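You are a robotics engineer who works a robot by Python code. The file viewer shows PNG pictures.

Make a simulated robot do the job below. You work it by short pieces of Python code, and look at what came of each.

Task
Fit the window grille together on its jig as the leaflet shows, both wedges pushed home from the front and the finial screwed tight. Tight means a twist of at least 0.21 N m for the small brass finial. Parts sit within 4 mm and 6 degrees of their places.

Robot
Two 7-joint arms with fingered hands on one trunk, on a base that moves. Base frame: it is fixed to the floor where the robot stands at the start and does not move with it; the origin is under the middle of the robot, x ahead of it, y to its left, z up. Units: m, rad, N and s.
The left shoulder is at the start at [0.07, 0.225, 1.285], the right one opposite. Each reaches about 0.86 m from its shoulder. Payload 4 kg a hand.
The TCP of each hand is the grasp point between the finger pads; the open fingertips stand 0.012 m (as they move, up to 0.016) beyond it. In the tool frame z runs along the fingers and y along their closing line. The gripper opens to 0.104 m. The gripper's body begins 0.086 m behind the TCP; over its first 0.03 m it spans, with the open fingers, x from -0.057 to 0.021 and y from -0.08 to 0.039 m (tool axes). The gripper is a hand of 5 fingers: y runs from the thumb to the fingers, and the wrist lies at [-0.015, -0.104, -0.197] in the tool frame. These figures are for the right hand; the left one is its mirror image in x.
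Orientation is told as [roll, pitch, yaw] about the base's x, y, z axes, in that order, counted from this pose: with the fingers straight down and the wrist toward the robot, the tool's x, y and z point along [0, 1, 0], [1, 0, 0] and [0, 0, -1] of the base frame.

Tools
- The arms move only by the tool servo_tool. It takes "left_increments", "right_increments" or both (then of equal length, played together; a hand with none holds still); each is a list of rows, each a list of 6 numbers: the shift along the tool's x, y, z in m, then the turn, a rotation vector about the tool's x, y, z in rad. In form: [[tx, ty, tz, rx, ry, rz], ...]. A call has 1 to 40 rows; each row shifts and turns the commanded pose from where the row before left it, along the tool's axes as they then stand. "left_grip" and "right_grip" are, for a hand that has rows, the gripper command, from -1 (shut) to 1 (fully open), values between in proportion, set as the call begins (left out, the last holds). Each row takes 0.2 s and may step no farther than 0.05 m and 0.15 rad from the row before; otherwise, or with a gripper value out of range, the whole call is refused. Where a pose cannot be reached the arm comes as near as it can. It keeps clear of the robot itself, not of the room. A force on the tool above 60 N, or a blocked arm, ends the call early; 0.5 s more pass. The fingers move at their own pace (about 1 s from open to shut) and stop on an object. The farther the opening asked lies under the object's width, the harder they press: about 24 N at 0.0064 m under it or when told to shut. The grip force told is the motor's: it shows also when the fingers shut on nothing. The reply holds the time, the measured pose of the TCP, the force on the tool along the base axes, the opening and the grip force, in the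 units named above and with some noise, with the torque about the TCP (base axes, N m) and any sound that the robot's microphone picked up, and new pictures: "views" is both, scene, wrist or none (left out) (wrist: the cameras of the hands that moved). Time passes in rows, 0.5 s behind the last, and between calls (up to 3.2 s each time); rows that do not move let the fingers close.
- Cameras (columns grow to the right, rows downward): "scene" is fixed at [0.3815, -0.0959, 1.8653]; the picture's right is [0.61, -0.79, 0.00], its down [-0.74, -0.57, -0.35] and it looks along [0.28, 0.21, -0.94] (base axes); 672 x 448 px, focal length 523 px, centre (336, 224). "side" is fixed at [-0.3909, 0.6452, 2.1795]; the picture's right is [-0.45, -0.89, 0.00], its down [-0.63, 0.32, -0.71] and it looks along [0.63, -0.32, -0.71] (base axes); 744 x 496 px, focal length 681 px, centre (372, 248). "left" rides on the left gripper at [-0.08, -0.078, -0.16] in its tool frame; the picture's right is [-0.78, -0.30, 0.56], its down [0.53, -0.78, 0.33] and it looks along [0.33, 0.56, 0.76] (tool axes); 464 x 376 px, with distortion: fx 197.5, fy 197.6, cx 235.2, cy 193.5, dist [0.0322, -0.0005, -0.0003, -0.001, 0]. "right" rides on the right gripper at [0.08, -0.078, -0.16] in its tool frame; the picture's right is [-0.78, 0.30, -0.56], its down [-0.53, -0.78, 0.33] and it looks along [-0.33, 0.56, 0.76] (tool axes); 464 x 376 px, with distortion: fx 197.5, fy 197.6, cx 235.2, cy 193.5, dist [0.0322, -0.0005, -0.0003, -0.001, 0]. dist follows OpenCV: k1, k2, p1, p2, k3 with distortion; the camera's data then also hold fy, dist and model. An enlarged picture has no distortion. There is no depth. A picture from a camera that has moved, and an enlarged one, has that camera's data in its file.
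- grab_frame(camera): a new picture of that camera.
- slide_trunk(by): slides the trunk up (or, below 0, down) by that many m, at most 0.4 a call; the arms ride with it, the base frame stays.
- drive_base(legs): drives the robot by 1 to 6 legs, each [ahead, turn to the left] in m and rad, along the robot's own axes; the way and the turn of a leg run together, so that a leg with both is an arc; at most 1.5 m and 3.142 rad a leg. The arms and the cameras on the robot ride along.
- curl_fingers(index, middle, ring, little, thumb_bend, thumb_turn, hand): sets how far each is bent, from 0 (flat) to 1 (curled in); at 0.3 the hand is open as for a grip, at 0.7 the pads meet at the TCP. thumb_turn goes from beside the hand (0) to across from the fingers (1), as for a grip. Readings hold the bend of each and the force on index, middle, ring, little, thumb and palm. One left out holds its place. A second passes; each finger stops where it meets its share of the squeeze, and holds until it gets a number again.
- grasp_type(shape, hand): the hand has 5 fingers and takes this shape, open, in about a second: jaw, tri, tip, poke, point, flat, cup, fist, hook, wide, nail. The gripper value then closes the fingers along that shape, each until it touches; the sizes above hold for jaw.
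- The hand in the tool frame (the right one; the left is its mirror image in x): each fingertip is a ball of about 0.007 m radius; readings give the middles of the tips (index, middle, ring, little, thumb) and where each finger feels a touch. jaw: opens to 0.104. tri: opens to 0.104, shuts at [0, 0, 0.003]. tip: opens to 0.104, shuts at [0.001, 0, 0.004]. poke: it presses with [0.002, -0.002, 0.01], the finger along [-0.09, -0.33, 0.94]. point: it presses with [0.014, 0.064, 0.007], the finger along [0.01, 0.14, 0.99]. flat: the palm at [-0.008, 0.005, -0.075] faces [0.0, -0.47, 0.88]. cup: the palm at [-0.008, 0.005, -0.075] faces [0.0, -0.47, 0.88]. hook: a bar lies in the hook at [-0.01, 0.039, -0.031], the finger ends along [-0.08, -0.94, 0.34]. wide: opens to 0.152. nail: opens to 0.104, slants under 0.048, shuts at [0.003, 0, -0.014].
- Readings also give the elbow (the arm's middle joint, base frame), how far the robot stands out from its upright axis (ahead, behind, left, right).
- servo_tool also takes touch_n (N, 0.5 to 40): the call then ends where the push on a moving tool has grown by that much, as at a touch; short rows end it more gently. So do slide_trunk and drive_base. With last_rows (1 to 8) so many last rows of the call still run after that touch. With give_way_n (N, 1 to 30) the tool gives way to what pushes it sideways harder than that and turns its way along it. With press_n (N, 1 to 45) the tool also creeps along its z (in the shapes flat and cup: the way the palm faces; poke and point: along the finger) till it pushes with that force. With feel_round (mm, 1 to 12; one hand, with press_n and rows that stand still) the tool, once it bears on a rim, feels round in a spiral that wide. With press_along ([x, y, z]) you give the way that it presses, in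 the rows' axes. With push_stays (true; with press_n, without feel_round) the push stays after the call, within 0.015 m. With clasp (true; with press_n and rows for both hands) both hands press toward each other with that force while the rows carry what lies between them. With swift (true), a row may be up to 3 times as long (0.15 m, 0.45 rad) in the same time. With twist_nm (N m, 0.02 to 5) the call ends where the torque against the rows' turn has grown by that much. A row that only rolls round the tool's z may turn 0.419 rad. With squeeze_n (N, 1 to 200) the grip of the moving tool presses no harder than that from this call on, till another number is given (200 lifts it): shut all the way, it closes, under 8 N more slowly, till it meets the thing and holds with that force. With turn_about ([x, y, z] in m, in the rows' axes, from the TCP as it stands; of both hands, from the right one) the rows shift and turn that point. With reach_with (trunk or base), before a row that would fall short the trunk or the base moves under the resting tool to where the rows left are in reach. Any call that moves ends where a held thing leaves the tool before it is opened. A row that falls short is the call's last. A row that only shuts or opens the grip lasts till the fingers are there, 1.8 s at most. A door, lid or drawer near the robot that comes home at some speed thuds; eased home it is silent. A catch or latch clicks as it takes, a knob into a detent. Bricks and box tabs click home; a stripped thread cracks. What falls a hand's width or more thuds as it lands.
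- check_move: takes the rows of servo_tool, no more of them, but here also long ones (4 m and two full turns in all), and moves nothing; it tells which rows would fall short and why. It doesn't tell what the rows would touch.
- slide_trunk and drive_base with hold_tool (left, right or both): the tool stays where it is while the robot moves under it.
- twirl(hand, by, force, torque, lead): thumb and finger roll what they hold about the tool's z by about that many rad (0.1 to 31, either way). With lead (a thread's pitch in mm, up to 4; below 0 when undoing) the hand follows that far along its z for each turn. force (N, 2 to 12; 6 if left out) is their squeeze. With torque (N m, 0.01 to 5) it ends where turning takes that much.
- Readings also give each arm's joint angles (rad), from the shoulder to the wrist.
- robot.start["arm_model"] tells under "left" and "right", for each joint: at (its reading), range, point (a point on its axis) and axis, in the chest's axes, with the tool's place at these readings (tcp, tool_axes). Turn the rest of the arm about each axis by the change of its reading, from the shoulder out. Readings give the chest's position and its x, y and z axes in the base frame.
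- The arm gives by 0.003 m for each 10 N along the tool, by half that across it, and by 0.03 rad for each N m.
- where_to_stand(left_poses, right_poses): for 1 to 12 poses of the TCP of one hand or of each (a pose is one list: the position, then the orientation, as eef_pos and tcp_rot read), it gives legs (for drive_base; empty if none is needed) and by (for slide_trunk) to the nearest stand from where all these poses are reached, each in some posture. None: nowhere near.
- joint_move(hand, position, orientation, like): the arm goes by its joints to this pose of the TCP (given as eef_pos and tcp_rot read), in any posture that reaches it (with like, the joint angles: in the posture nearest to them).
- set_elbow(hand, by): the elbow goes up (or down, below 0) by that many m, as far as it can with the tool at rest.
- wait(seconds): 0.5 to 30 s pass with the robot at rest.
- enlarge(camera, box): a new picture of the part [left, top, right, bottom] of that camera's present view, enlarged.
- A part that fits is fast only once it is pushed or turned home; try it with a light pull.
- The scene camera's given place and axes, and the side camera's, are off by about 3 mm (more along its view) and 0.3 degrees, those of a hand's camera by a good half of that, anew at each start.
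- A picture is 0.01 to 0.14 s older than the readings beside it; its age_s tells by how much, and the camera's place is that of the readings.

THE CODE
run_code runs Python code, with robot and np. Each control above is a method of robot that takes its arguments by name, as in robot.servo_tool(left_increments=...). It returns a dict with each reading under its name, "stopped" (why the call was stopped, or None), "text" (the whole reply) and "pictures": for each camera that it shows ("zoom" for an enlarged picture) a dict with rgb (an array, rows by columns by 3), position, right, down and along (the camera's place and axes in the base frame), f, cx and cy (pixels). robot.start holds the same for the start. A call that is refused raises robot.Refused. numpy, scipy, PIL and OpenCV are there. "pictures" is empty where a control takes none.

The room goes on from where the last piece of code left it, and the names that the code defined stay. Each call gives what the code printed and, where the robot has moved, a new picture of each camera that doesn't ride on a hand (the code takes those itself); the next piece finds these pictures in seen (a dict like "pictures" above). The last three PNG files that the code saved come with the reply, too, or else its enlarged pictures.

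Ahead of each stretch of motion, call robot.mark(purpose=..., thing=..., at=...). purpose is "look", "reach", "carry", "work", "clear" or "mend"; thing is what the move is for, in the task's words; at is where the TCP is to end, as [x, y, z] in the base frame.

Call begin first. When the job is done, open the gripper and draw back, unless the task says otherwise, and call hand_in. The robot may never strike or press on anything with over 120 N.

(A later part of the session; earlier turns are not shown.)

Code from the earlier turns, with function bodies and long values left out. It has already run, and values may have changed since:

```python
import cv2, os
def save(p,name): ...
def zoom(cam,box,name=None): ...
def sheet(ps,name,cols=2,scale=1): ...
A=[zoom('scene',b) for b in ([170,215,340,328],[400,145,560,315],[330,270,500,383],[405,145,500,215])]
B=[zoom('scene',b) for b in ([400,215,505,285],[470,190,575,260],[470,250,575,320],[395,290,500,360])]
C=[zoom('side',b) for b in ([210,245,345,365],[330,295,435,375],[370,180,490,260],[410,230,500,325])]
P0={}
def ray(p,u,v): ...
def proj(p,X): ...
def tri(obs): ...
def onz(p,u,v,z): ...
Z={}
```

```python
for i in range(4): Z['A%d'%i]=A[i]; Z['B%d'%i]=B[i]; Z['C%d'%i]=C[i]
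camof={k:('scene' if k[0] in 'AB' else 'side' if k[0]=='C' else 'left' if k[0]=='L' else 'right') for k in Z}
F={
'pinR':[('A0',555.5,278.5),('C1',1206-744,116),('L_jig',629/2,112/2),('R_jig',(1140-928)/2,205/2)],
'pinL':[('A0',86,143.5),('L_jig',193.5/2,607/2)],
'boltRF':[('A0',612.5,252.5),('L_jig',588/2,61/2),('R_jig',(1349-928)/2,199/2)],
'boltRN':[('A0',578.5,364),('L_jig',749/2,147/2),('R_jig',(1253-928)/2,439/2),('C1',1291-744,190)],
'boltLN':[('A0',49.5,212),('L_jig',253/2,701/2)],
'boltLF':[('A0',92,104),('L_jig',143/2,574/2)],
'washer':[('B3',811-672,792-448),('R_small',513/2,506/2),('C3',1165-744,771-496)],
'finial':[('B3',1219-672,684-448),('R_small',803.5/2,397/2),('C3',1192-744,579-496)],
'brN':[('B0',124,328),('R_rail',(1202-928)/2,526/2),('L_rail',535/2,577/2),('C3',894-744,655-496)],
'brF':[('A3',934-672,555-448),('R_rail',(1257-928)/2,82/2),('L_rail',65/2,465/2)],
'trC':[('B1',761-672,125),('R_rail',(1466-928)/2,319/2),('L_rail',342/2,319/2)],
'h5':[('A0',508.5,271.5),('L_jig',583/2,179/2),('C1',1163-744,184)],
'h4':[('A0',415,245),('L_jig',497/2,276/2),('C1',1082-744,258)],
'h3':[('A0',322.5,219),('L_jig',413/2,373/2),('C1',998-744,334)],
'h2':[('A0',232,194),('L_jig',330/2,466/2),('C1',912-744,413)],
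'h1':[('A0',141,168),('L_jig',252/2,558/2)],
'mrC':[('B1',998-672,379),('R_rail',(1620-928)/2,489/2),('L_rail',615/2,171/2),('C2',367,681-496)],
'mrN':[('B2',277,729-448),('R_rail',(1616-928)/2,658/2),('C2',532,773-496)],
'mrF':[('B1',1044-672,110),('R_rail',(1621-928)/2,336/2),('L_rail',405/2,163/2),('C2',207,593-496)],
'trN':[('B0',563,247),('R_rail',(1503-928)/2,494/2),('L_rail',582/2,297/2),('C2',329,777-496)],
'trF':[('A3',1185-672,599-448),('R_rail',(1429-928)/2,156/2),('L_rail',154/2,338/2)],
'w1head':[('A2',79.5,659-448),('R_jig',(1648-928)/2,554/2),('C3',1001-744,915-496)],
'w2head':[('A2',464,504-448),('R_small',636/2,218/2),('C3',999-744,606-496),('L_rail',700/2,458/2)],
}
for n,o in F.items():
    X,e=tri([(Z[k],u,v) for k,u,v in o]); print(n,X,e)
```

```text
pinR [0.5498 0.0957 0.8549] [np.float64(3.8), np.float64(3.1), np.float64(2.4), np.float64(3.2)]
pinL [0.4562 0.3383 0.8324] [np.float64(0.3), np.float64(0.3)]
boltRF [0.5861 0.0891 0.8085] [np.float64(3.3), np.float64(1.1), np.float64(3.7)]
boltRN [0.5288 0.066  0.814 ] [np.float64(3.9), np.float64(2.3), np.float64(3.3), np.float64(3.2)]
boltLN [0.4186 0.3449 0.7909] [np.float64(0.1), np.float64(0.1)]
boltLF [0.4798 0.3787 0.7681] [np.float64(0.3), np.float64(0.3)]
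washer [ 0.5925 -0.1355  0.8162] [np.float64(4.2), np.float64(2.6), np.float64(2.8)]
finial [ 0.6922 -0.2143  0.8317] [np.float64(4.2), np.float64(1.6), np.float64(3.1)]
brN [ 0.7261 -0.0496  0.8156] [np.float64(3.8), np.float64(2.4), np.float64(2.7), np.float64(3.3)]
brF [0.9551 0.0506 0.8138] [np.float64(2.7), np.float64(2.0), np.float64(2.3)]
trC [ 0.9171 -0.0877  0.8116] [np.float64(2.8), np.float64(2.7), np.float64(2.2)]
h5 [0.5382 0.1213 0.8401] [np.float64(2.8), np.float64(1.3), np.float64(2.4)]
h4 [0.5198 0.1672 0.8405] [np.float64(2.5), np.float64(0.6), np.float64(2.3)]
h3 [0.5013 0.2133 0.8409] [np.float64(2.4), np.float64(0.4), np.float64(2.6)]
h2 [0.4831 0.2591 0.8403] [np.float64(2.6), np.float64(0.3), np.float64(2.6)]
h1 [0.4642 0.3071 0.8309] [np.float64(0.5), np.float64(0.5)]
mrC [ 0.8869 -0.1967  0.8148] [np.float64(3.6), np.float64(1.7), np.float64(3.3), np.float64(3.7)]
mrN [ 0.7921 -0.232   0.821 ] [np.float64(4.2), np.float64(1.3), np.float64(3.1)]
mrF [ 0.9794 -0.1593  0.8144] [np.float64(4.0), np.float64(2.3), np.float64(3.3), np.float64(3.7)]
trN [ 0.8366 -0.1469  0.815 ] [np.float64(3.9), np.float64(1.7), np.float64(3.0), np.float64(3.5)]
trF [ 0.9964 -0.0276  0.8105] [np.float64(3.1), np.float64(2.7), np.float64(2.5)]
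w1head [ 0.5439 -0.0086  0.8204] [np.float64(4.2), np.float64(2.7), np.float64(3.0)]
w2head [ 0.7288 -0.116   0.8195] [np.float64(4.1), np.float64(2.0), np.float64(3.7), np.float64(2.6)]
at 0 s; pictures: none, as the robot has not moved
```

```python
from scipy.spatial.transform import Rotation as Rot
from scipy.optimize import least_squares
CAMS=['scene','side','left','right']
CORR={c:np.zeros(6) for c in CAMS}
def corr(p,c,x=None):
    x=CORR[c] if x is None else x
    M=np.array([p['right'],p['down'],p['along']]).T
    U,_,Vt=np.linalg.svd(M); M=U@Vt
    M2=M@Rot.from_rotvec(x[3:]).as_matrix()
    q={k:v for k,v in p.items()}
    q['position']=np.array(p['position'])+M@x[:3]; q['right'],q['down'],q['along']=M2.T
    return q
PRI={'scene':[.003,.003,.005,.005,.005,.005],'side':[.003,.003,.005,.005,.005,.005],'left':[.0018,.0018,.003,.003,.003,.003],'right':[.0018,.0018,.003,.003,.003,.003]}
GROUPS=[['pinR','pinL'],['boltRF','boltRN','boltLN','boltLF'],['h1','h2','h3','h4','h5'],['brN','brF'],['trC','trN','trF'],['mrC','mrN','mrF'],['w1head','w2head']]
KNOWN={}
def BA(F,groups,known={},verbose=True):
    names=list(F)
    X0=np.array([tri([(corr(Z[k],camof[k]),u,v) for k,u,v in F[n]])[0] if len(F[n])>1 else known[n][0] for n in names])
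    def res(x):
        cs={c:x[6*i:6*i+6] for i,c in enumerate(CAMS)}
        X=x[24:].reshape(-1,3); r=[]
        cache={}
        for c in CAMS: r+=list(cs[c]/PRI[c])
        for n,Xi in zip(names,X):
            for k,u,v in F[n]:
                if k not in cache: cache[k]=corr(Z[k],camof[k],cs[camof[k]])
                p=cache[k]; dist=np.linalg.norm(Xi-p['position'])
                sig=np.hypot(0.7,0.0003*p['f']/dist)
                r+=list((proj(p,Xi)-[u,v])/sig)
            if n in known: r+=list((Xi-known[n][0])/known[n][1])
        for g in groups:
            zs=np.array([X[names.index(n)][2] for n in g]); r+=list((zs-zs.mean())/0.0002)
        return np.array(r)
    x0=np.r_[np.concatenate([CORR[c] for c in CAMS]),X0.ravel()]
    s=least_squares(res,x0,loss='soft_l1',x_scale=0.001)
    for i,c in enumerate(CAMS): CORR[c]=s.x[6*i:6*i+6]
    cov=np.linalg.inv(s.jac.T@s.jac); sd=np.sqrt(np.diag(cov))[24:].reshape(-1,3)
    W=dict(zip(names,s.x[24:].reshape(-1,3)))
    if verbose:
        print('cost',s.cost,len(s.fun))
        for c in CAMS: print(c,CORR[c])
        for j,n in enumerate(names):
            print(n,W[n],(sd[j]*1000).round(1),[float(e) for e in tri([(corr(Z[k],camof[k]),u,v) for k,u,v in F[n]])[1]] if len(F[n])>1 else '')
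    return W
W=BA(F,GROUPS)
for a,b in [('pinR','pinL'),('brN','brF'),('h1','h5'),('trN','trF'),('mrN','mrF'),('h2','h4')]:
    d=W[b]-W[a]; print(a,b,np.linalg.norm(d),np.degrees(np.arctan2(d[1],d[0])),(W[a]+W[b])/2)
```

```text
cost 17.067961431425296 189
scene [ 0.0025 -0.0007  0.0035  0.0025 -0.0012 -0.0039]
side [ 0.0012 -0.0004 -0.002  -0.0019 -0.0002 -0.0009]
left [ 0.     -0.0006  0.0006  0.0027  0.     -0.0018]
right [-0.0012  0.0003 -0.0037 -0.0024  0.0005  0.0018]
pinR [0.5505 0.0964 0.8538] [2.2 1.7 3.5] [0.4, 0.0, 0.2, 0.2]
pinL [0.4576 0.3294 0.8538] [2.2 2.2 3.5] [0.0, 0.0]
boltRF [0.5866 0.0894 0.8122] [2.4 1.8 3.7] [0.5, 0.3, 0.1]
boltRN [0.5296 0.0666 0.8122] [2.2 1.7 3.6] [0.1, 0.2, 0.2, 0.2]
boltLN [0.4214 0.3362 0.8122] [2.2 2.2 3.7] [0.1, 0.1]
boltLF [0.4787 0.3599 0.8122] [2.3 2.3 3.7] [0.1, 0.1]
washer [ 0.5947 -0.1356  0.8098] [2.5 2.  3.9] [0.1, 0.1, 0.0]
finial [ 0.6963 -0.2156  0.8237] [2.8 2.3 4.1] [0.1, 0.2, 0.2]
brN [ 0.7274 -0.0492  0.8138] [2.8 1.9 3.9] [0.3, 0.3, 0.2, 0.1]
brF [0.957  0.0514 0.8139] [3.9 2.1 3.9] [0.4, 0.2, 0.7]
trC [ 0.9186 -0.0867  0.8125] [3.7 2.2 4. ] [0.4, 0.5, 0.4]
h5 [0.5412 0.1208 0.8343] [2.3 1.7 3.5] [0.4, 0.3, 0.3]
h4 [0.5227 0.1671 0.8343] [2.2 1.8 3.5] [0.3, 0.2, 0.3]
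h3 [0.504  0.2135 0.8344] [2.2 1.8 3.5] [0.3, 0.3, 0.1]
h2 [0.4855 0.2595 0.8343] [2.2 1.9 3.5] [0.1, 0.1, 0.1]
h1 [0.4667 0.3056 0.8344] [2.2 2.1 3.5] [0.1, 0.1]
mrC [ 0.889  -0.1966  0.8133] [3.6 2.4 4.1] [0.7, 0.3, 0.8, 0.3]
mrN [ 0.7972 -0.2335  0.8133] [3.2 2.4 4.1] [0.3, 0.8, 0.5]
mrF [ 0.9814 -0.1592  0.8133] [4.1 2.4 4.1] [0.7, 1.0, 0.9, 0.2]
trN [ 0.839  -0.147   0.8125] [3.3 2.2 4. ] [0.2, 0.2, 0.2, 0.0]
trF [ 0.9971 -0.0269  0.8124] [4.1 2.2 4. ] [0.4, 0.3, 0.4]
w1head [ 0.5447 -0.0076  0.817 ] [2.3 1.8 3.7] [0.1, 0.1, 0.2]
w2head [ 0.7308 -0.1161  0.817 ] [2.9 2.  3.8] [0.2, 0.4, 0.5, 0.3]
pinR pinL 0.2508141393652647 111.74312999806776 [0.504  0.2129 0.8538]
brN brF 0.2506079709708997 23.675114729863502 [0.8422 0.0011 0.8139]
h1 h5 0.19924694362821094 -68.06750153893466 [0.504  0.2132 0.8343]
trN trF 0.19862630632695288 37.212939784172086 [ 0.9181 -0.087   0.8125]
mrN mrF 0.19866513206705028 21.972370851418443 [ 0.8893 -0.1963  0.8133]
h2 h4 0.09961438668145237 -68.12856216958664 [0.5041 0.2133 0.8343]
at 0 s; pictures: none, as the robot has not moved
```

```python
def Zs(k,cam,box):
    Z[k]=zoom(cam,box); camof[k]=cam; return Z[k]
def bright(p,g=0.6):
    q=dict(p); q['rgb']=(255*(np.asarray(p['rgb'])/255.)**g).astype(np.uint8); return q
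Zs('S_bars','scene',[168,92,280,167]); Zs('S_rings','scene',[250,140,362,215]);
Zs('D_bars','side',[220,250,310,310]); Zs('D_bars2','side',[225,295,315,355]); Zs('D_rings','side',[265,250,355,320])
Zs('R_ring','right',[0,10,100,105])
sheet([bright(Z['S_bars'])],'a.png',cols=1,scale=2)
sheet([bright(Z['D_bars']),bright(Z['D_bars2'])],'b.png',cols=1,scale=1.5)
sheet([bright(Z['S_rings']),bright(Z['D_rings']),bright(Z['R_ring']),bright(Z['L_rack'])],'c.png',cols=2,scale=1)
```

```text
at 0 s; pictures: a.png, b.png, c.png
```

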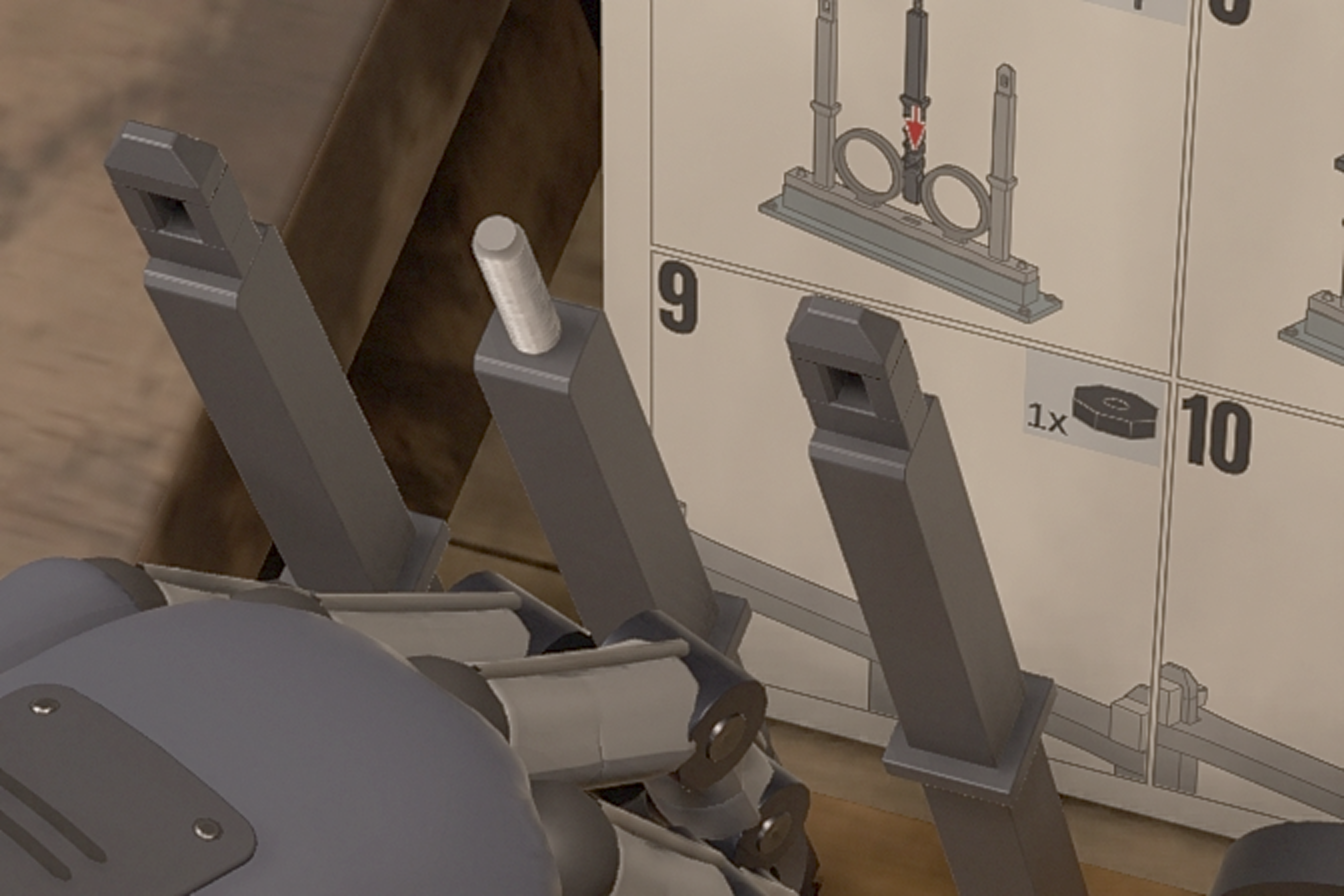

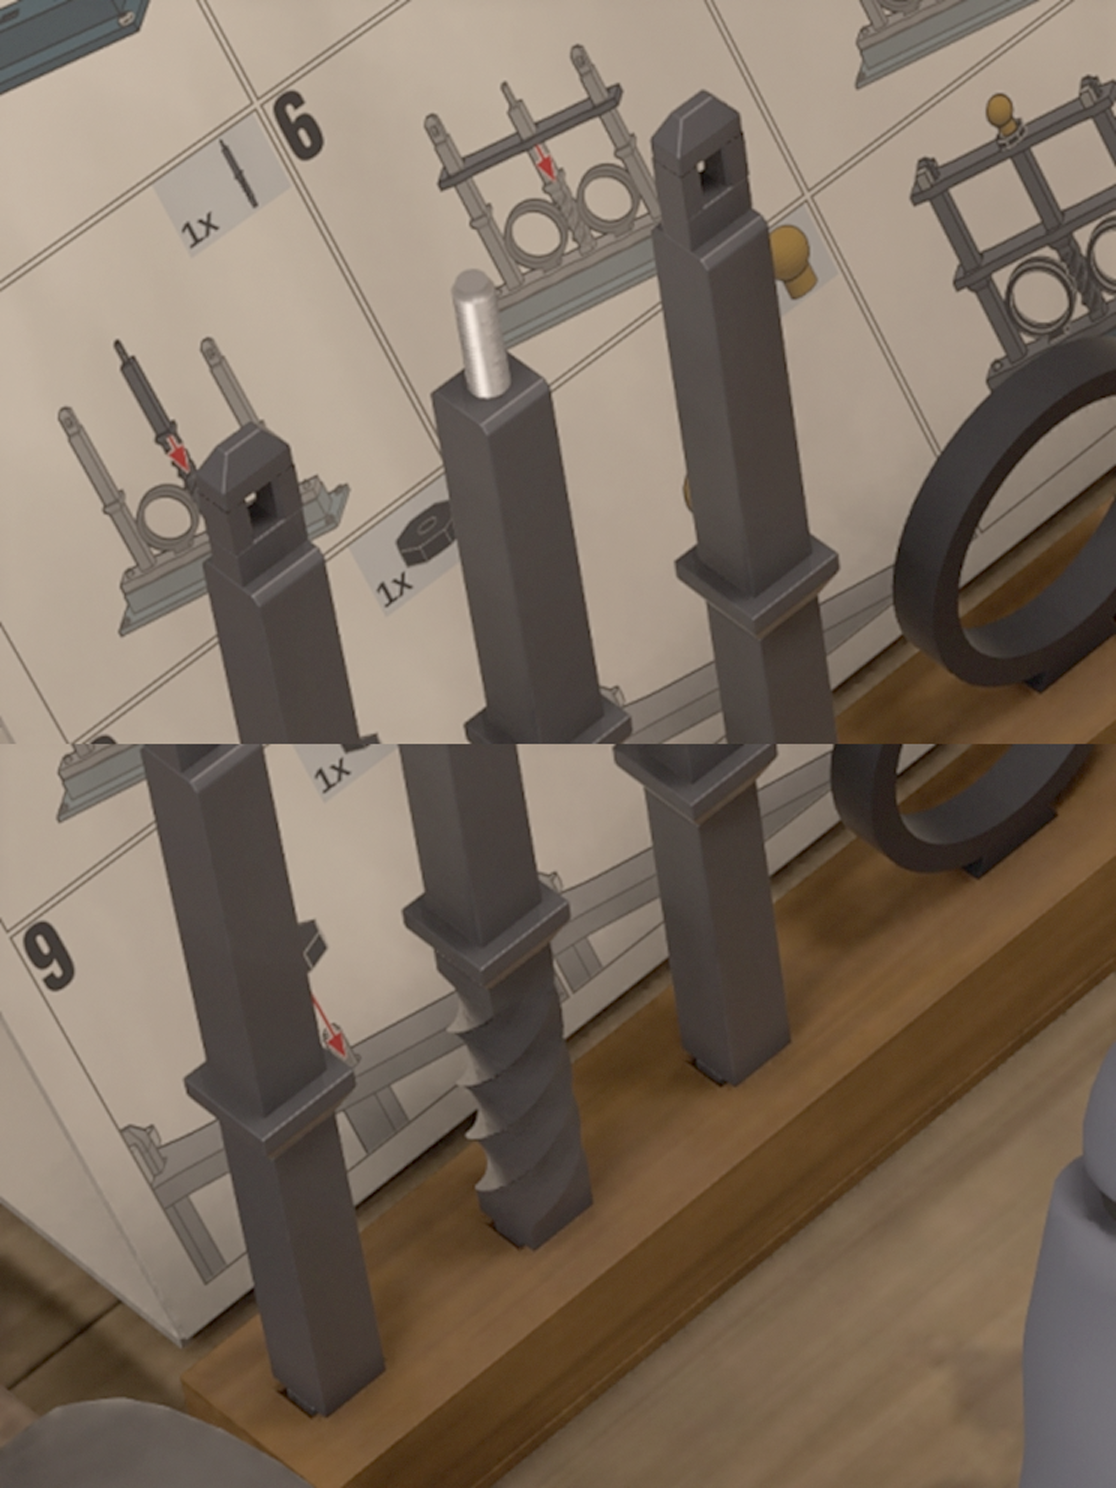

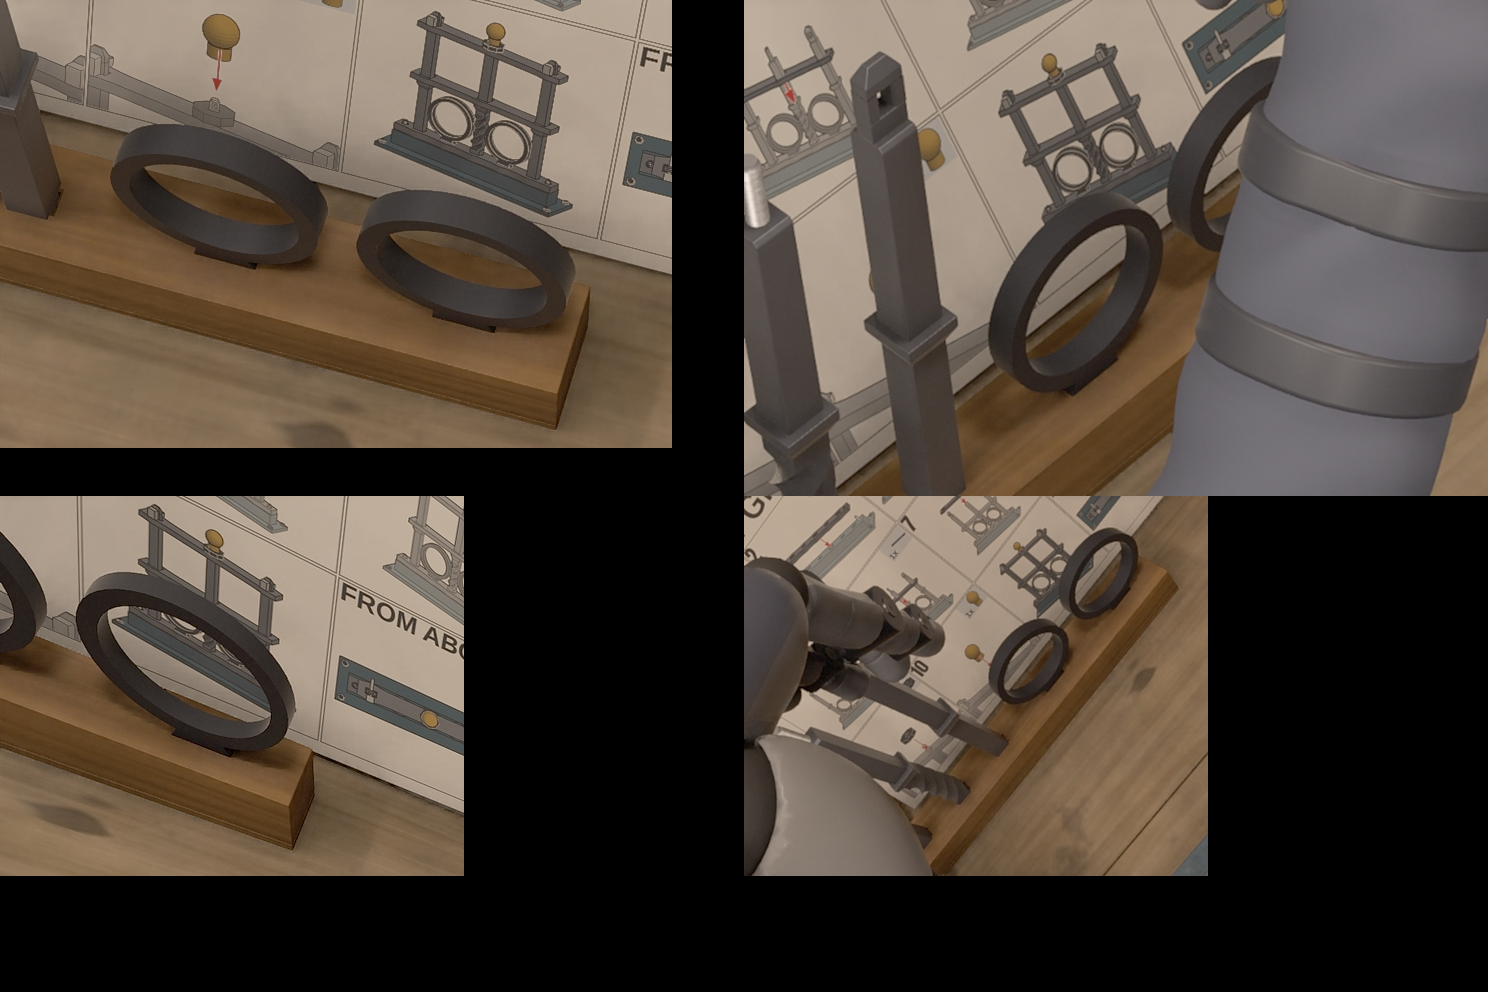

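```python
F.update({
'stud':[('S_bars',496/2,235/2),('D_bars',472/1.5,283/1.5)],
'b1top':[('S_bars',154/2,131/2),('D_bars',241/1.5,434/1.5)],
'b3top':[('S_bars',836/2,306/2),('D_bars',693/1.5,101/1.5)],
'b1hole':[('S_bars',169/2,213/2),('D_bars',262/1.5,510/1.5)],
'b3hole':[('S_bars',845/2,386/2),('D_bars',711/1.5,173/1.5)],
'b3shFL':[('S_bars',810/2,441/2),('D_bars',707/1.5,258/1.5)],
'b3shFR':[('S_bars',906/2,465/2),('D_bars',764/1.5,218/1.5)],
'b2shFL':[('S_bars',475/2,364/2),('D_bars',486/1.5,427/1.5)],
'b2shFR':[('S_bars',568/2,388/2),('D_bars',548/1.5,384/1.5)],
'b2shBR':[('S_bars',601/2,310/2),('D_bars',507/1.5,350/1.5)],
'b1shFL':[('S_bars',146/2,268/2),('D_bars',259/1.5,597/1.5)],
'b1shFR':[('S_bars',238/2,292/2),('D_bars',322/1.5,553/1.5)],
'b3coFL':[('S_bars',884/2,757/2),('D_bars',757/1.5,622/1.5)],
'b3coFR':[('S_bars',1009/2,787/2),('D_bars',838/1.5,556/1.5)],
'b3baFL':[('S_rings',6,209),('D_bars2',735/1.5,(1086-744)/1.5)],
'b3baFR':[('S_rings',46,218),('D_bars2',790/1.5,(1043-744)/1.5)],
'rkFRt':[('S_rings',557,393),('R_ring',290,806-496),('L_rack',(1774-928)/2,151/2)],
'rkFRb':[('S_rings',556,428),('R_ring',293,849-496),('L_rack',(1797-928)/2,185/2)],
'rkBRt':[('S_rings',590,288),('R_ring',313,749-496),('L_rack',(1722-928)/2,119/2)],
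})
GROUPS+= [['b1top','b3top'],['b1hole','b3hole'],['b3shFL','b3shFR','b2shFL','b2shFR','b1shFL','b1shFR'],['rkFRt','rkBRt','b3baFL','b3baFR']]
W=BA(F,GROUPS,verbose=False)
print(CORR)
def setjig():
    global JO,JU,JV,JR,JANG
    d=(W['pinR']-W['pinL'])*.25+(W['h5']-W['h1'])*.2; JANG=np.arctan2(d[1],d[0])
    JU=np.array([np.cos(JANG),np.sin(JANG),0]); JV=np.array([-np.sin(JANG),np.cos(JANG),0])
    JO=np.mean([W[k] for k in ['h1','h2','h3','h4','h5','pinL','pinR']],0); JO[2]=0
    JR=np.array([JU,JV,[0,0,1]]).T
setjig()
toJ=lambda X: JR.T@(np.array(X)-JO)
frJ=lambda *x: JO+JR@np.array(x if len(x)==3 else x[0])
print(np.degrees(JANG),JO)
for n in W: print(n,W[n],(toJ(W[n])*1000).round(1),[float(e) for e in tri([(corr(Z[k],camof[k]),u,v) for k,u,v in F[n]])[1]])
```

```text
{'scene': array([ 0.0037, -0.0006,  0.0036,  0.0025, -0.0027, -0.0034]), 'side': array([ 0.0007, -0.0002, -0.0017, -0.0019,  0.0001, -0.001 ]), 'left': array([ 0.0003, -0.0006, -0.0002,  0.0024, -0.0009, -0.0008]), 'right': array([-0.0016,  0.0001, -0.0043, -0.0028,  0.0007,  0.0006])}
-68.2221023043777 [0.5036 0.2134 0.    ]
pinR [0.5499 0.0966 0.8541] [125.6  -0.3 854.1] [0.4, 0.1, 0.2, 0.2]
pinL [0.4572 0.3296 0.8541] [-125.1    0.   854.1] [0.0, 0.0]
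boltRF [0.5859 0.0895 0.8125] [145.5  30.5 812.5] [0.4, 0.4, 0.0]
boltRN [0.529  0.0668 0.8125] [145.5 -30.8 812.5] [0.1, 0.3, 0.3, 0.2]
boltLN [0.4209 0.3365 0.8125] [-145.   -31.1  812.5] [0.1, 0.1]
boltLF [0.4782 0.3602 0.8125] [-145.7   30.9  812.5] [0.1, 0.1]
washer [ 0.5941 -0.1353  0.8101] [357.4 -45.3 810.1] [0.1, 0.1, 0.0]
finial [ 0.6956 -0.2152  0.8241] [469.2  19.3 824.1] [0.2, 0.3, 0.2]
brN [ 0.7267 -0.0489  0.8142] [326.4 109.9 814.2] [0.3, 0.2, 0.3, 0.2]
brF [0.956  0.0516 0.8143] [318.1 360.1 814.3] [0.4, 0.5, 0.8]
trC [ 0.9175 -0.0864  0.813 ] [431.9 273.2 813. ] [0.3, 0.4, 0.4]
h5 [0.5407 0.121  0.8346] [ 99.6   0.2 834.6] [0.4, 0.2, 0.3]
h4 [0.5222 0.1672 0.8346] [ 49.8   0.2 834.6] [0.4, 0.3, 0.3]
h3 [0.5036 0.2136 0.8346] [ -0.2   0.1 834.6] [0.3, 0.3, 0.1]
h2 [0.4851 0.2597 0.8346] [-49.9   0.  834.6] [0.1, 0.1, 0.0]
h1 [0.4663 0.3059 0.8346] [-99.7  -0.3 834.6] [0.1, 0.1]
mrC [ 0.888  -0.1962  0.8139] [522.9 205.  813.9] [0.7, 0.4, 0.8, 0.3]
mrN [ 0.7963 -0.233   0.8139] [523.1 106.2 813.9] [0.4, 0.8, 0.5]
mrF [ 0.9802 -0.1588  0.8139] [522.4 304.6 813.9] [0.8, 1.1, 0.9, 0.1]
trN [ 0.838  -0.1466  0.813 ] [458.4 177.  813. ] [0.2, 0.3, 0.3, 0.1]
trF [ 0.996  -0.0266  0.813 ] [405.6 368.2 813. ] [0.5, 0.1, 0.3]
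w1head [ 0.5441 -0.0074  0.8173] [220.  -44.3 817.3] [0.1, 0.2, 0.2]
w2head [ 0.7301 -0.1158  0.8174] [389.7  88.2 817.4] [0.2, 0.3, 0.5, 0.3]
stud [0.6538 0.402  1.0534] [-119.4  209.5 1053.4] [0.2, 0.2]
b1top [0.6339 0.4522 1.0578] [-173.5  209.6 1057.8] [0.1, 0.1]
b3top [0.6743 0.3508 1.0579] [ -64.2  209.6 1057.9] [0.2, 0.2]
b1hole [0.6301 0.4519 1.0409] [-174.6  206.  1040.9] [0.2, 0.2]
b3hole [0.6711 0.3501 1.0409] [ -64.8  206.3 1040.9] [0.5, 0.5]
b3shFL [0.6655 0.3552 1.0258] [ -71.6  203.  1025.8] [0.1, 0.1]
b3shFR [0.6711 0.3414 1.0256] [ -56.7  203.1 1025.6] [0.2, 0.2]
b2shFL [0.6442 0.4061 1.0257] [-126.8  202.1 1025.7] [0.4, 0.4]
b2shFR [0.6496 0.392  1.0256] [-111.7  201.8 1025.6] [0.2, 0.2]
b2shBR [0.6619 0.3962 1.0251] [-111.   214.9 1025.1] [0.9, 0.9]
b1shFL [0.6246 0.4572 1.0257] [-181.5  202.8 1025.7] [0.4, 0.4]
b1shFR [0.6301 0.4431 1.0256] [-166.4  202.8 1025.6] [0.6, 0.6]
b3coFL [0.6594 0.3572 0.9297] [-75.7 198.1 929.7] [0.4, 0.4]
b3coFR [0.668  0.3369 0.9298] [-53.7 198.5 929.8] [0.4, 0.4]
b3baFL [0.6636 0.3557 0.8374] [-72.8 201.4 837.4] [0.4, 0.4]
b3baFR [0.6694 0.3416 0.8374] [-57.5 201.6 837.4] [0.0, 0.0]
rkFRt [0.7291 0.1534 0.8373] [139.4 187.1 837.3] [0.4, 0.4, 0.3]
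rkFRb [0.7296 0.1538 0.8026] [139.2 187.8 802.6] [0.2, 0.2, 0.1]
rkBRt [0.7685 0.169  0.8374] [139.5 229.6 837.4] [4.2, 3.3, 7.3]
at 0 s; pictures: none, as the robot has not moved
```

```python
def projN(p,X):
    d=X-p['position']; z=d@p['along']; x=d@p['right']/z; y=d@p['down']/z
    if 'dist' in p and p['dist'] is not None:
        k1,k2,p1,p2,k3=p['dist']; r2=x*x+y*y; s=1+k1*r2+k2*r2*r2+k3*r2**3
        x,y=x*s+2*p1*x*y+p2*(r2+2*x*x), y*s+p1*(r2+2*y*y)+2*p2*x*y
    return p['cx']+p['f']*x,p['cy']+p.get('fy',p['f'])*y
def rect(p,O,ex,ey,xr,yr,s=5,grid=10,g=0.55):
    # xr,yr in mm ; s px/mm ; ey up in image
    xs=np.arange(xr[0],xr[1],1/s)+.5/s; ys=np.arange(yr[1],yr[0],-1/s)-.5/s
    X=np.array(O)+xs[None,:,None]*np.array(ex)/1000+ys[:,None,None]*np.array(ey)/1000
    u,v=projN(p,X)
    im=cv2.remap(np.asarray(p['rgb']).astype(np.uint8),(u-.5).astype(np.float32),(v-.5).astype(np.float32),cv2.INTER_CUBIC)
    im=(255*(im/255.)**g).astype(np.uint8).copy()
    if grid:
        ov=im.copy()
        for x in np.arange(np.ceil(xr[0]/grid)*grid,xr[1],grid):
            c=int(round((x-xr[0])*s)); cv2.line(ov,(c,0),(c,im.shape[0]),(0,255,255),1)
        for y in np.arange(np.ceil(yr[0]/grid)*grid,yr[1],grid):
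            c=int(round((yr[1]-y)*s)); cv2.line(ov,(0,c),(im.shape[1],c),(0,255,255),1)
        im=cv2.addWeighted(ov,.3,im,.7,0)
        for x in np.arange(np.ceil(xr[0]/grid)*grid,xr[1],grid):
            c=int(round((x-xr[0])*s)); cv2.putText(im,'%d'%x,(c+1,10),0,.35,(255,255,0),1)
        for y in np.arange(np.ceil(yr[0]/grid)*grid,yr[1],grid):
            c=int(round((yr[1]-y)*s)); cv2.putText(im,'%d'%y,(0,c-1),0,.35,(255,255,0),1)
    return {'rgb':im}
CZ=lambda k: corr(Z[k],camof[k])
UP=np.array([0,0,1.])
sheet([rect(CZ(k),frJ(0,.2025,0),JU,UP,(-40,150),(825,930),s=4) for k in ['S_rings','D_rings','R_ring','L_rack']],'a.png')
def railframe(a,b):
    c=(W[a]+W[b])/2; e=W[b]-W[a]; e[2]=0; e/=np.linalg.norm(e); return c,e,np.cross(UP,e)
ims=[]
for a,b in [('brN','brF'),('mrN','mrF'),('trN','trF')]:
    c,e,n=railframe(a,b); ims.append(rect(CZ('A1'),c,e,n,(-150,150),(-25,25),s=5))
    ims.append(rect(CZ('R_rail'),c,e,n,(-150,150),(-25,25),s=5))
sheet(ims,'b.png',cols=1)
```

```text
at 0 s; pictures: a.png, b.png
```

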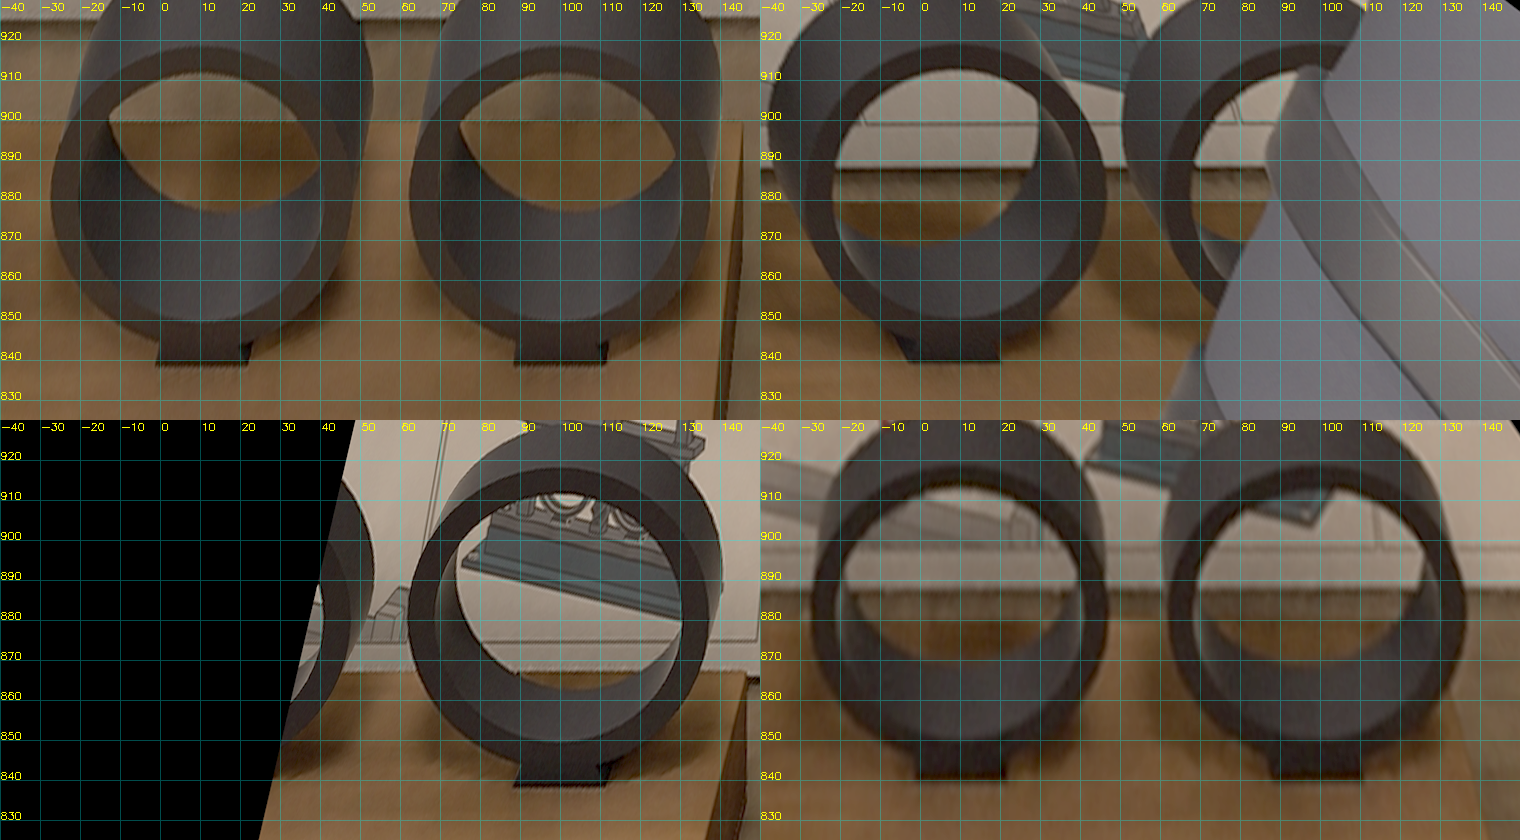

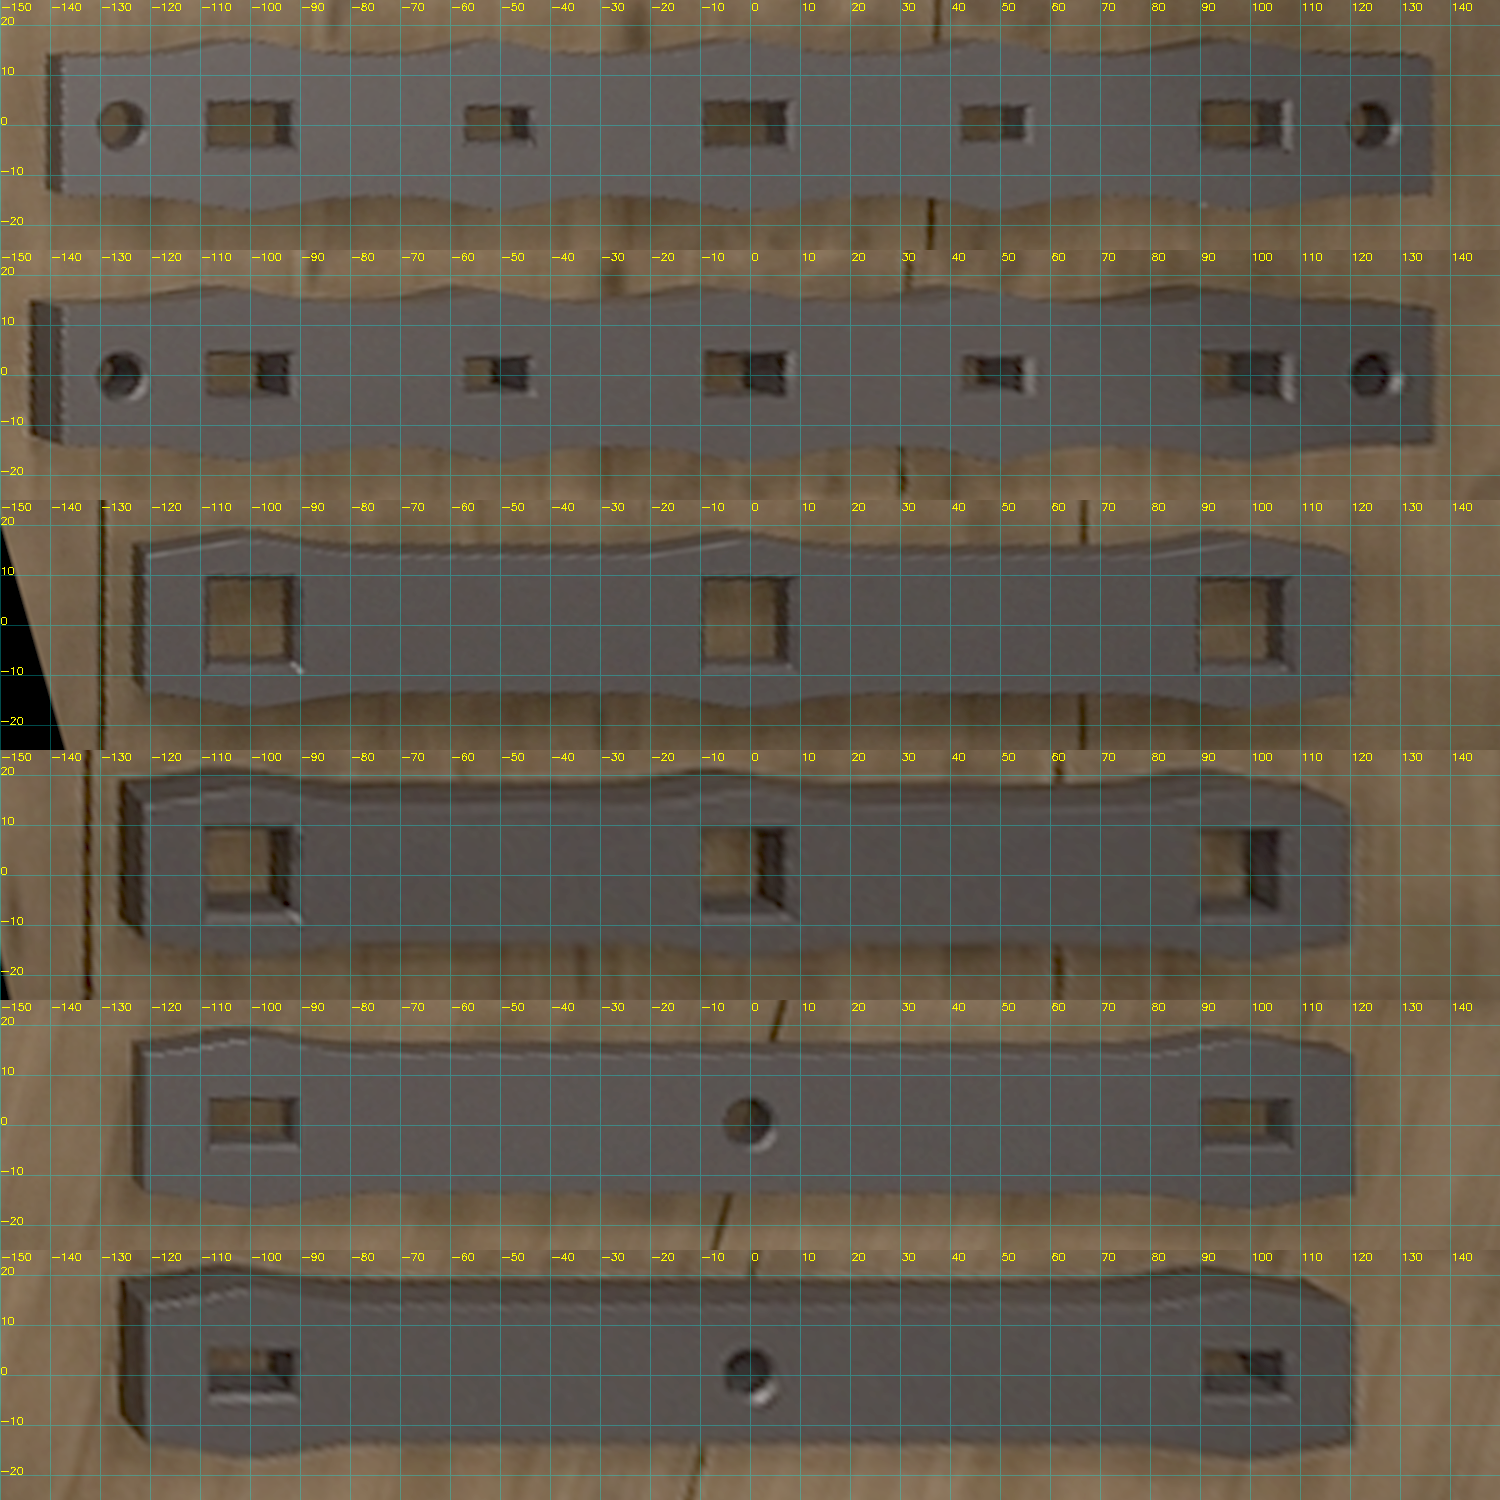

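```python
for c in P0: Z['P'+c]=P0[c]; camof['P'+c]=c
Zs('S_wall','scene',[470,100,672,435]); Zs('D_wall','side',[340,120,580,320]); Zs('R_wall','right',[190,30,300,270]); Zs('L_wall','left',[280,0,464,110])
sheet([bright(Z[k],.45) for k in ['S_wall','D_wall','R_wall','L_wall']],'a.png')
sheet([rect(CZ('Pscene'),frJ(0,0,.8026),JU,JV,(-500,750),(-600,600),s=.8,grid=50),rect(CZ('Pside'),frJ(0,0,.8026),JU,JV,(-500,750),(-600,600),s=.8,grid=50)],'b.png')
```

```text
at 0 s; pictures: a.png, b.png
```

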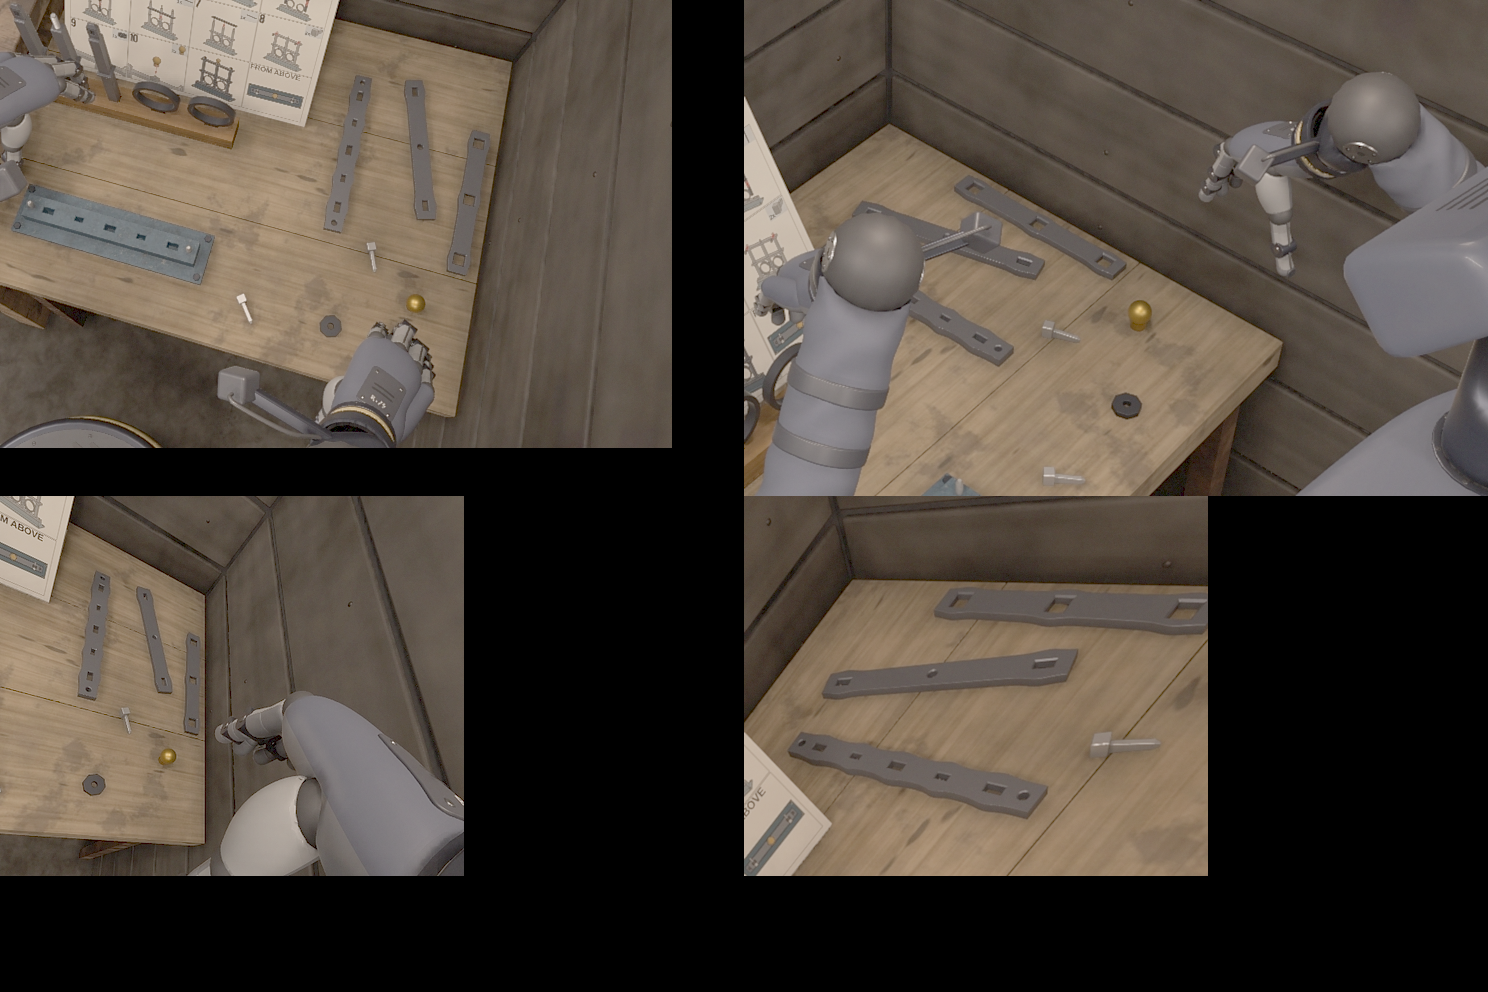

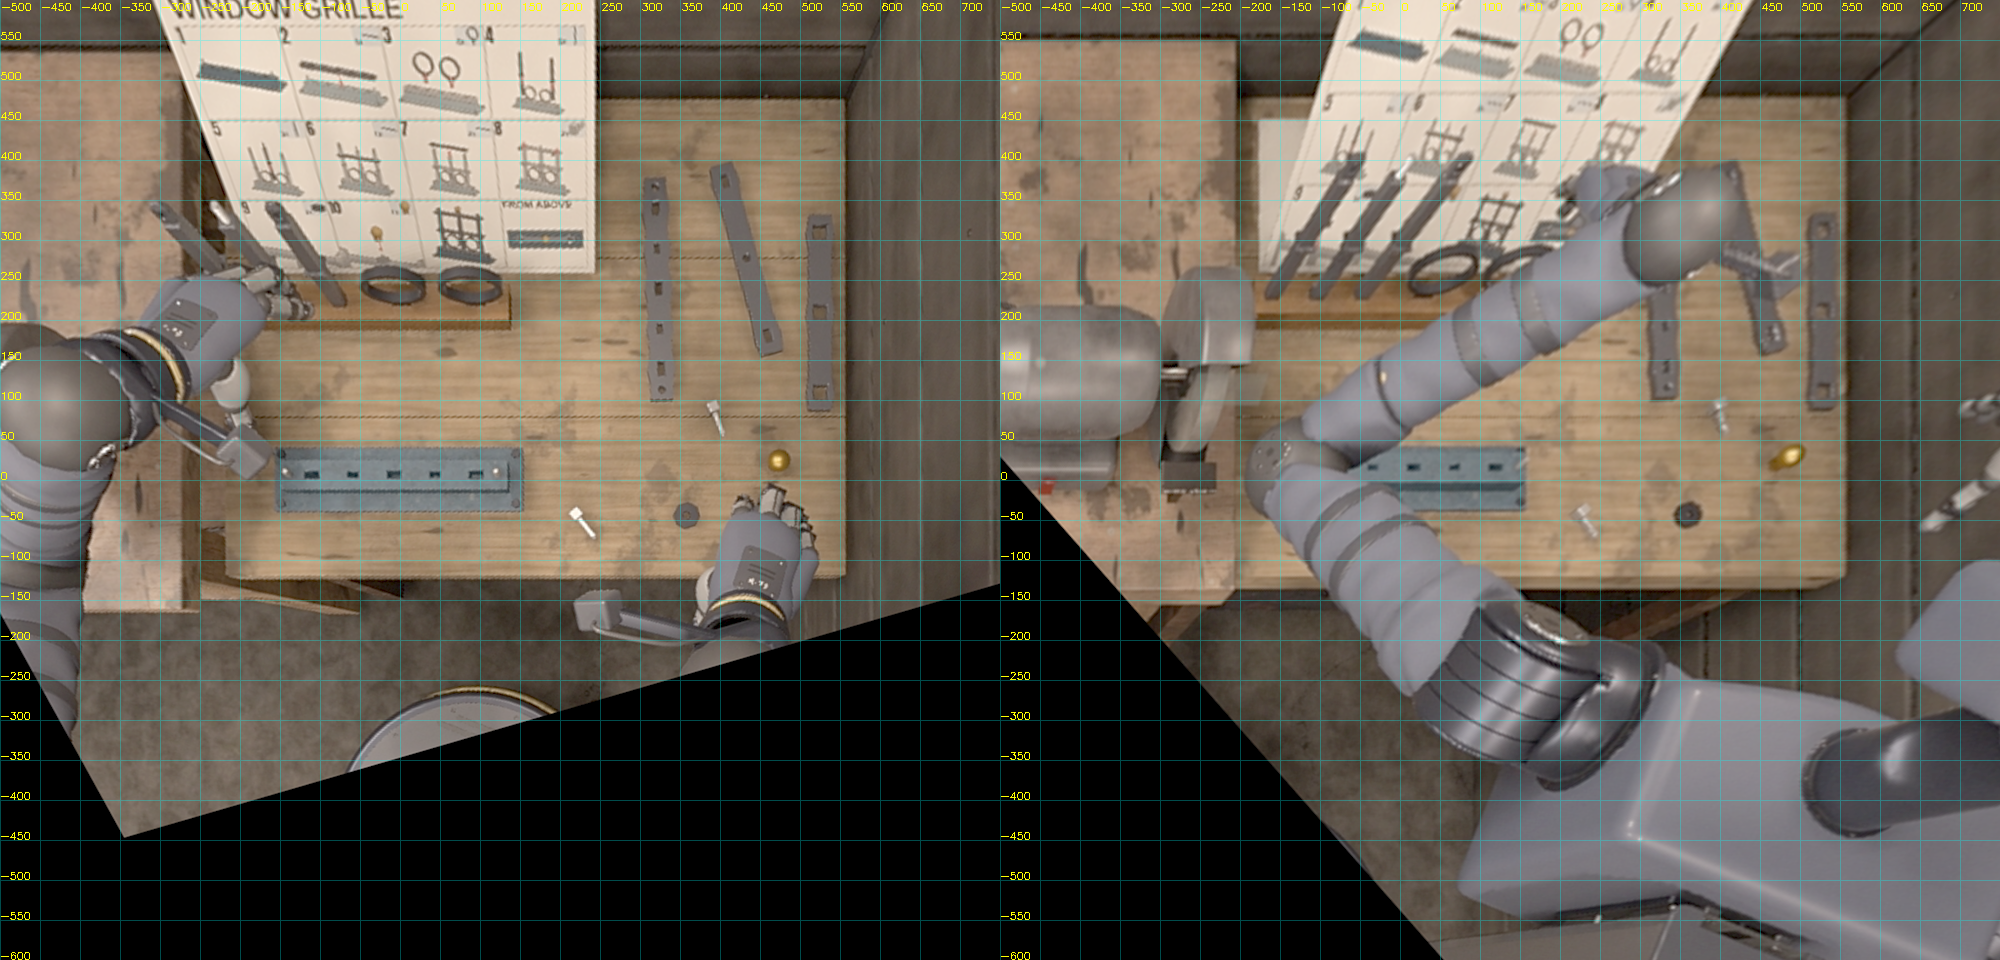

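```python
def T(obs):
    X,e=tri([(CZ(k),u,v) for k,u,v in obs]); return (toJ(X)*1000).round(1),[float(a) for a in e]
print('nail',T([('B2',563,541-448),('R_rail',(1827-928)/2,495/2),('C2',533,505-496)]))
print('nail',T([('B2',421,651-448),('R_rail',(1690-928)/2,611/2),('L_rail',838/2,88/2),('C2',518,691-496)]))
print('nail',T([('S_wall',595,174),('R_wall',349,604-496)]))
print('leaf TL',T([('Pscene',218,16),('Pside',181,241)]))
print('leaf TR',T([('Pscene',432,66),('Pside',310,157),('Pleft',421/1.8,81/1.8)]))
print('leaf BR',T([('Pscene',398,194),('Pright',(1069-835)/1.8,175/1.8),('Pleft',562/1.8,231/1.8)]))
Zs('S_w1','scene',[335,312,371,348]);Zs('S_w2','scene',[430,274,466,310]);Zs('D_w1','side',[423,302,453,322]);Zs('D_w2','side',[423,244,453,264]);Zs('D_fin','side',[453,234,486,256]);Zs('L_w2','left',[410,82,450,112])
Zs('L_w1','left',[425,172,464,202])
sheet([bright(Z[k]) for k in ['S_w1','S_w2','D_w1','D_w2','D_fin','L_w1']],'a.png')
Zs('D_hand','side',[480,140,600,240]); Zs('S_hand','scene',[320,325,510,448])
sheet([bright(Z[k]) for k in ['D_hand','S_hand']],'b.png')
```

```text
nail (array([562.4, 147. , 930.7]), [0.1, 0.3, 0.3])
nail (array([562.4, 143.5, 817.4]), [0.4, 0.4, 0.3, 0.2])
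nail (array([ 563.3,  139.4, 1139.3]), [0.4, 0.4])
leaf TL (array([-176.3,  410.2, 1063.5]), [1.8, 1.8])
leaf TR (array([ 243.8,  406.9, 1067.1]), [0.8, 2.3, 1.6])
leaf BR (array([244.4, 260.2, 807.3]), [0.5, 0.1, 0.4])
at 0 s; pictures: a.png, b.png
```

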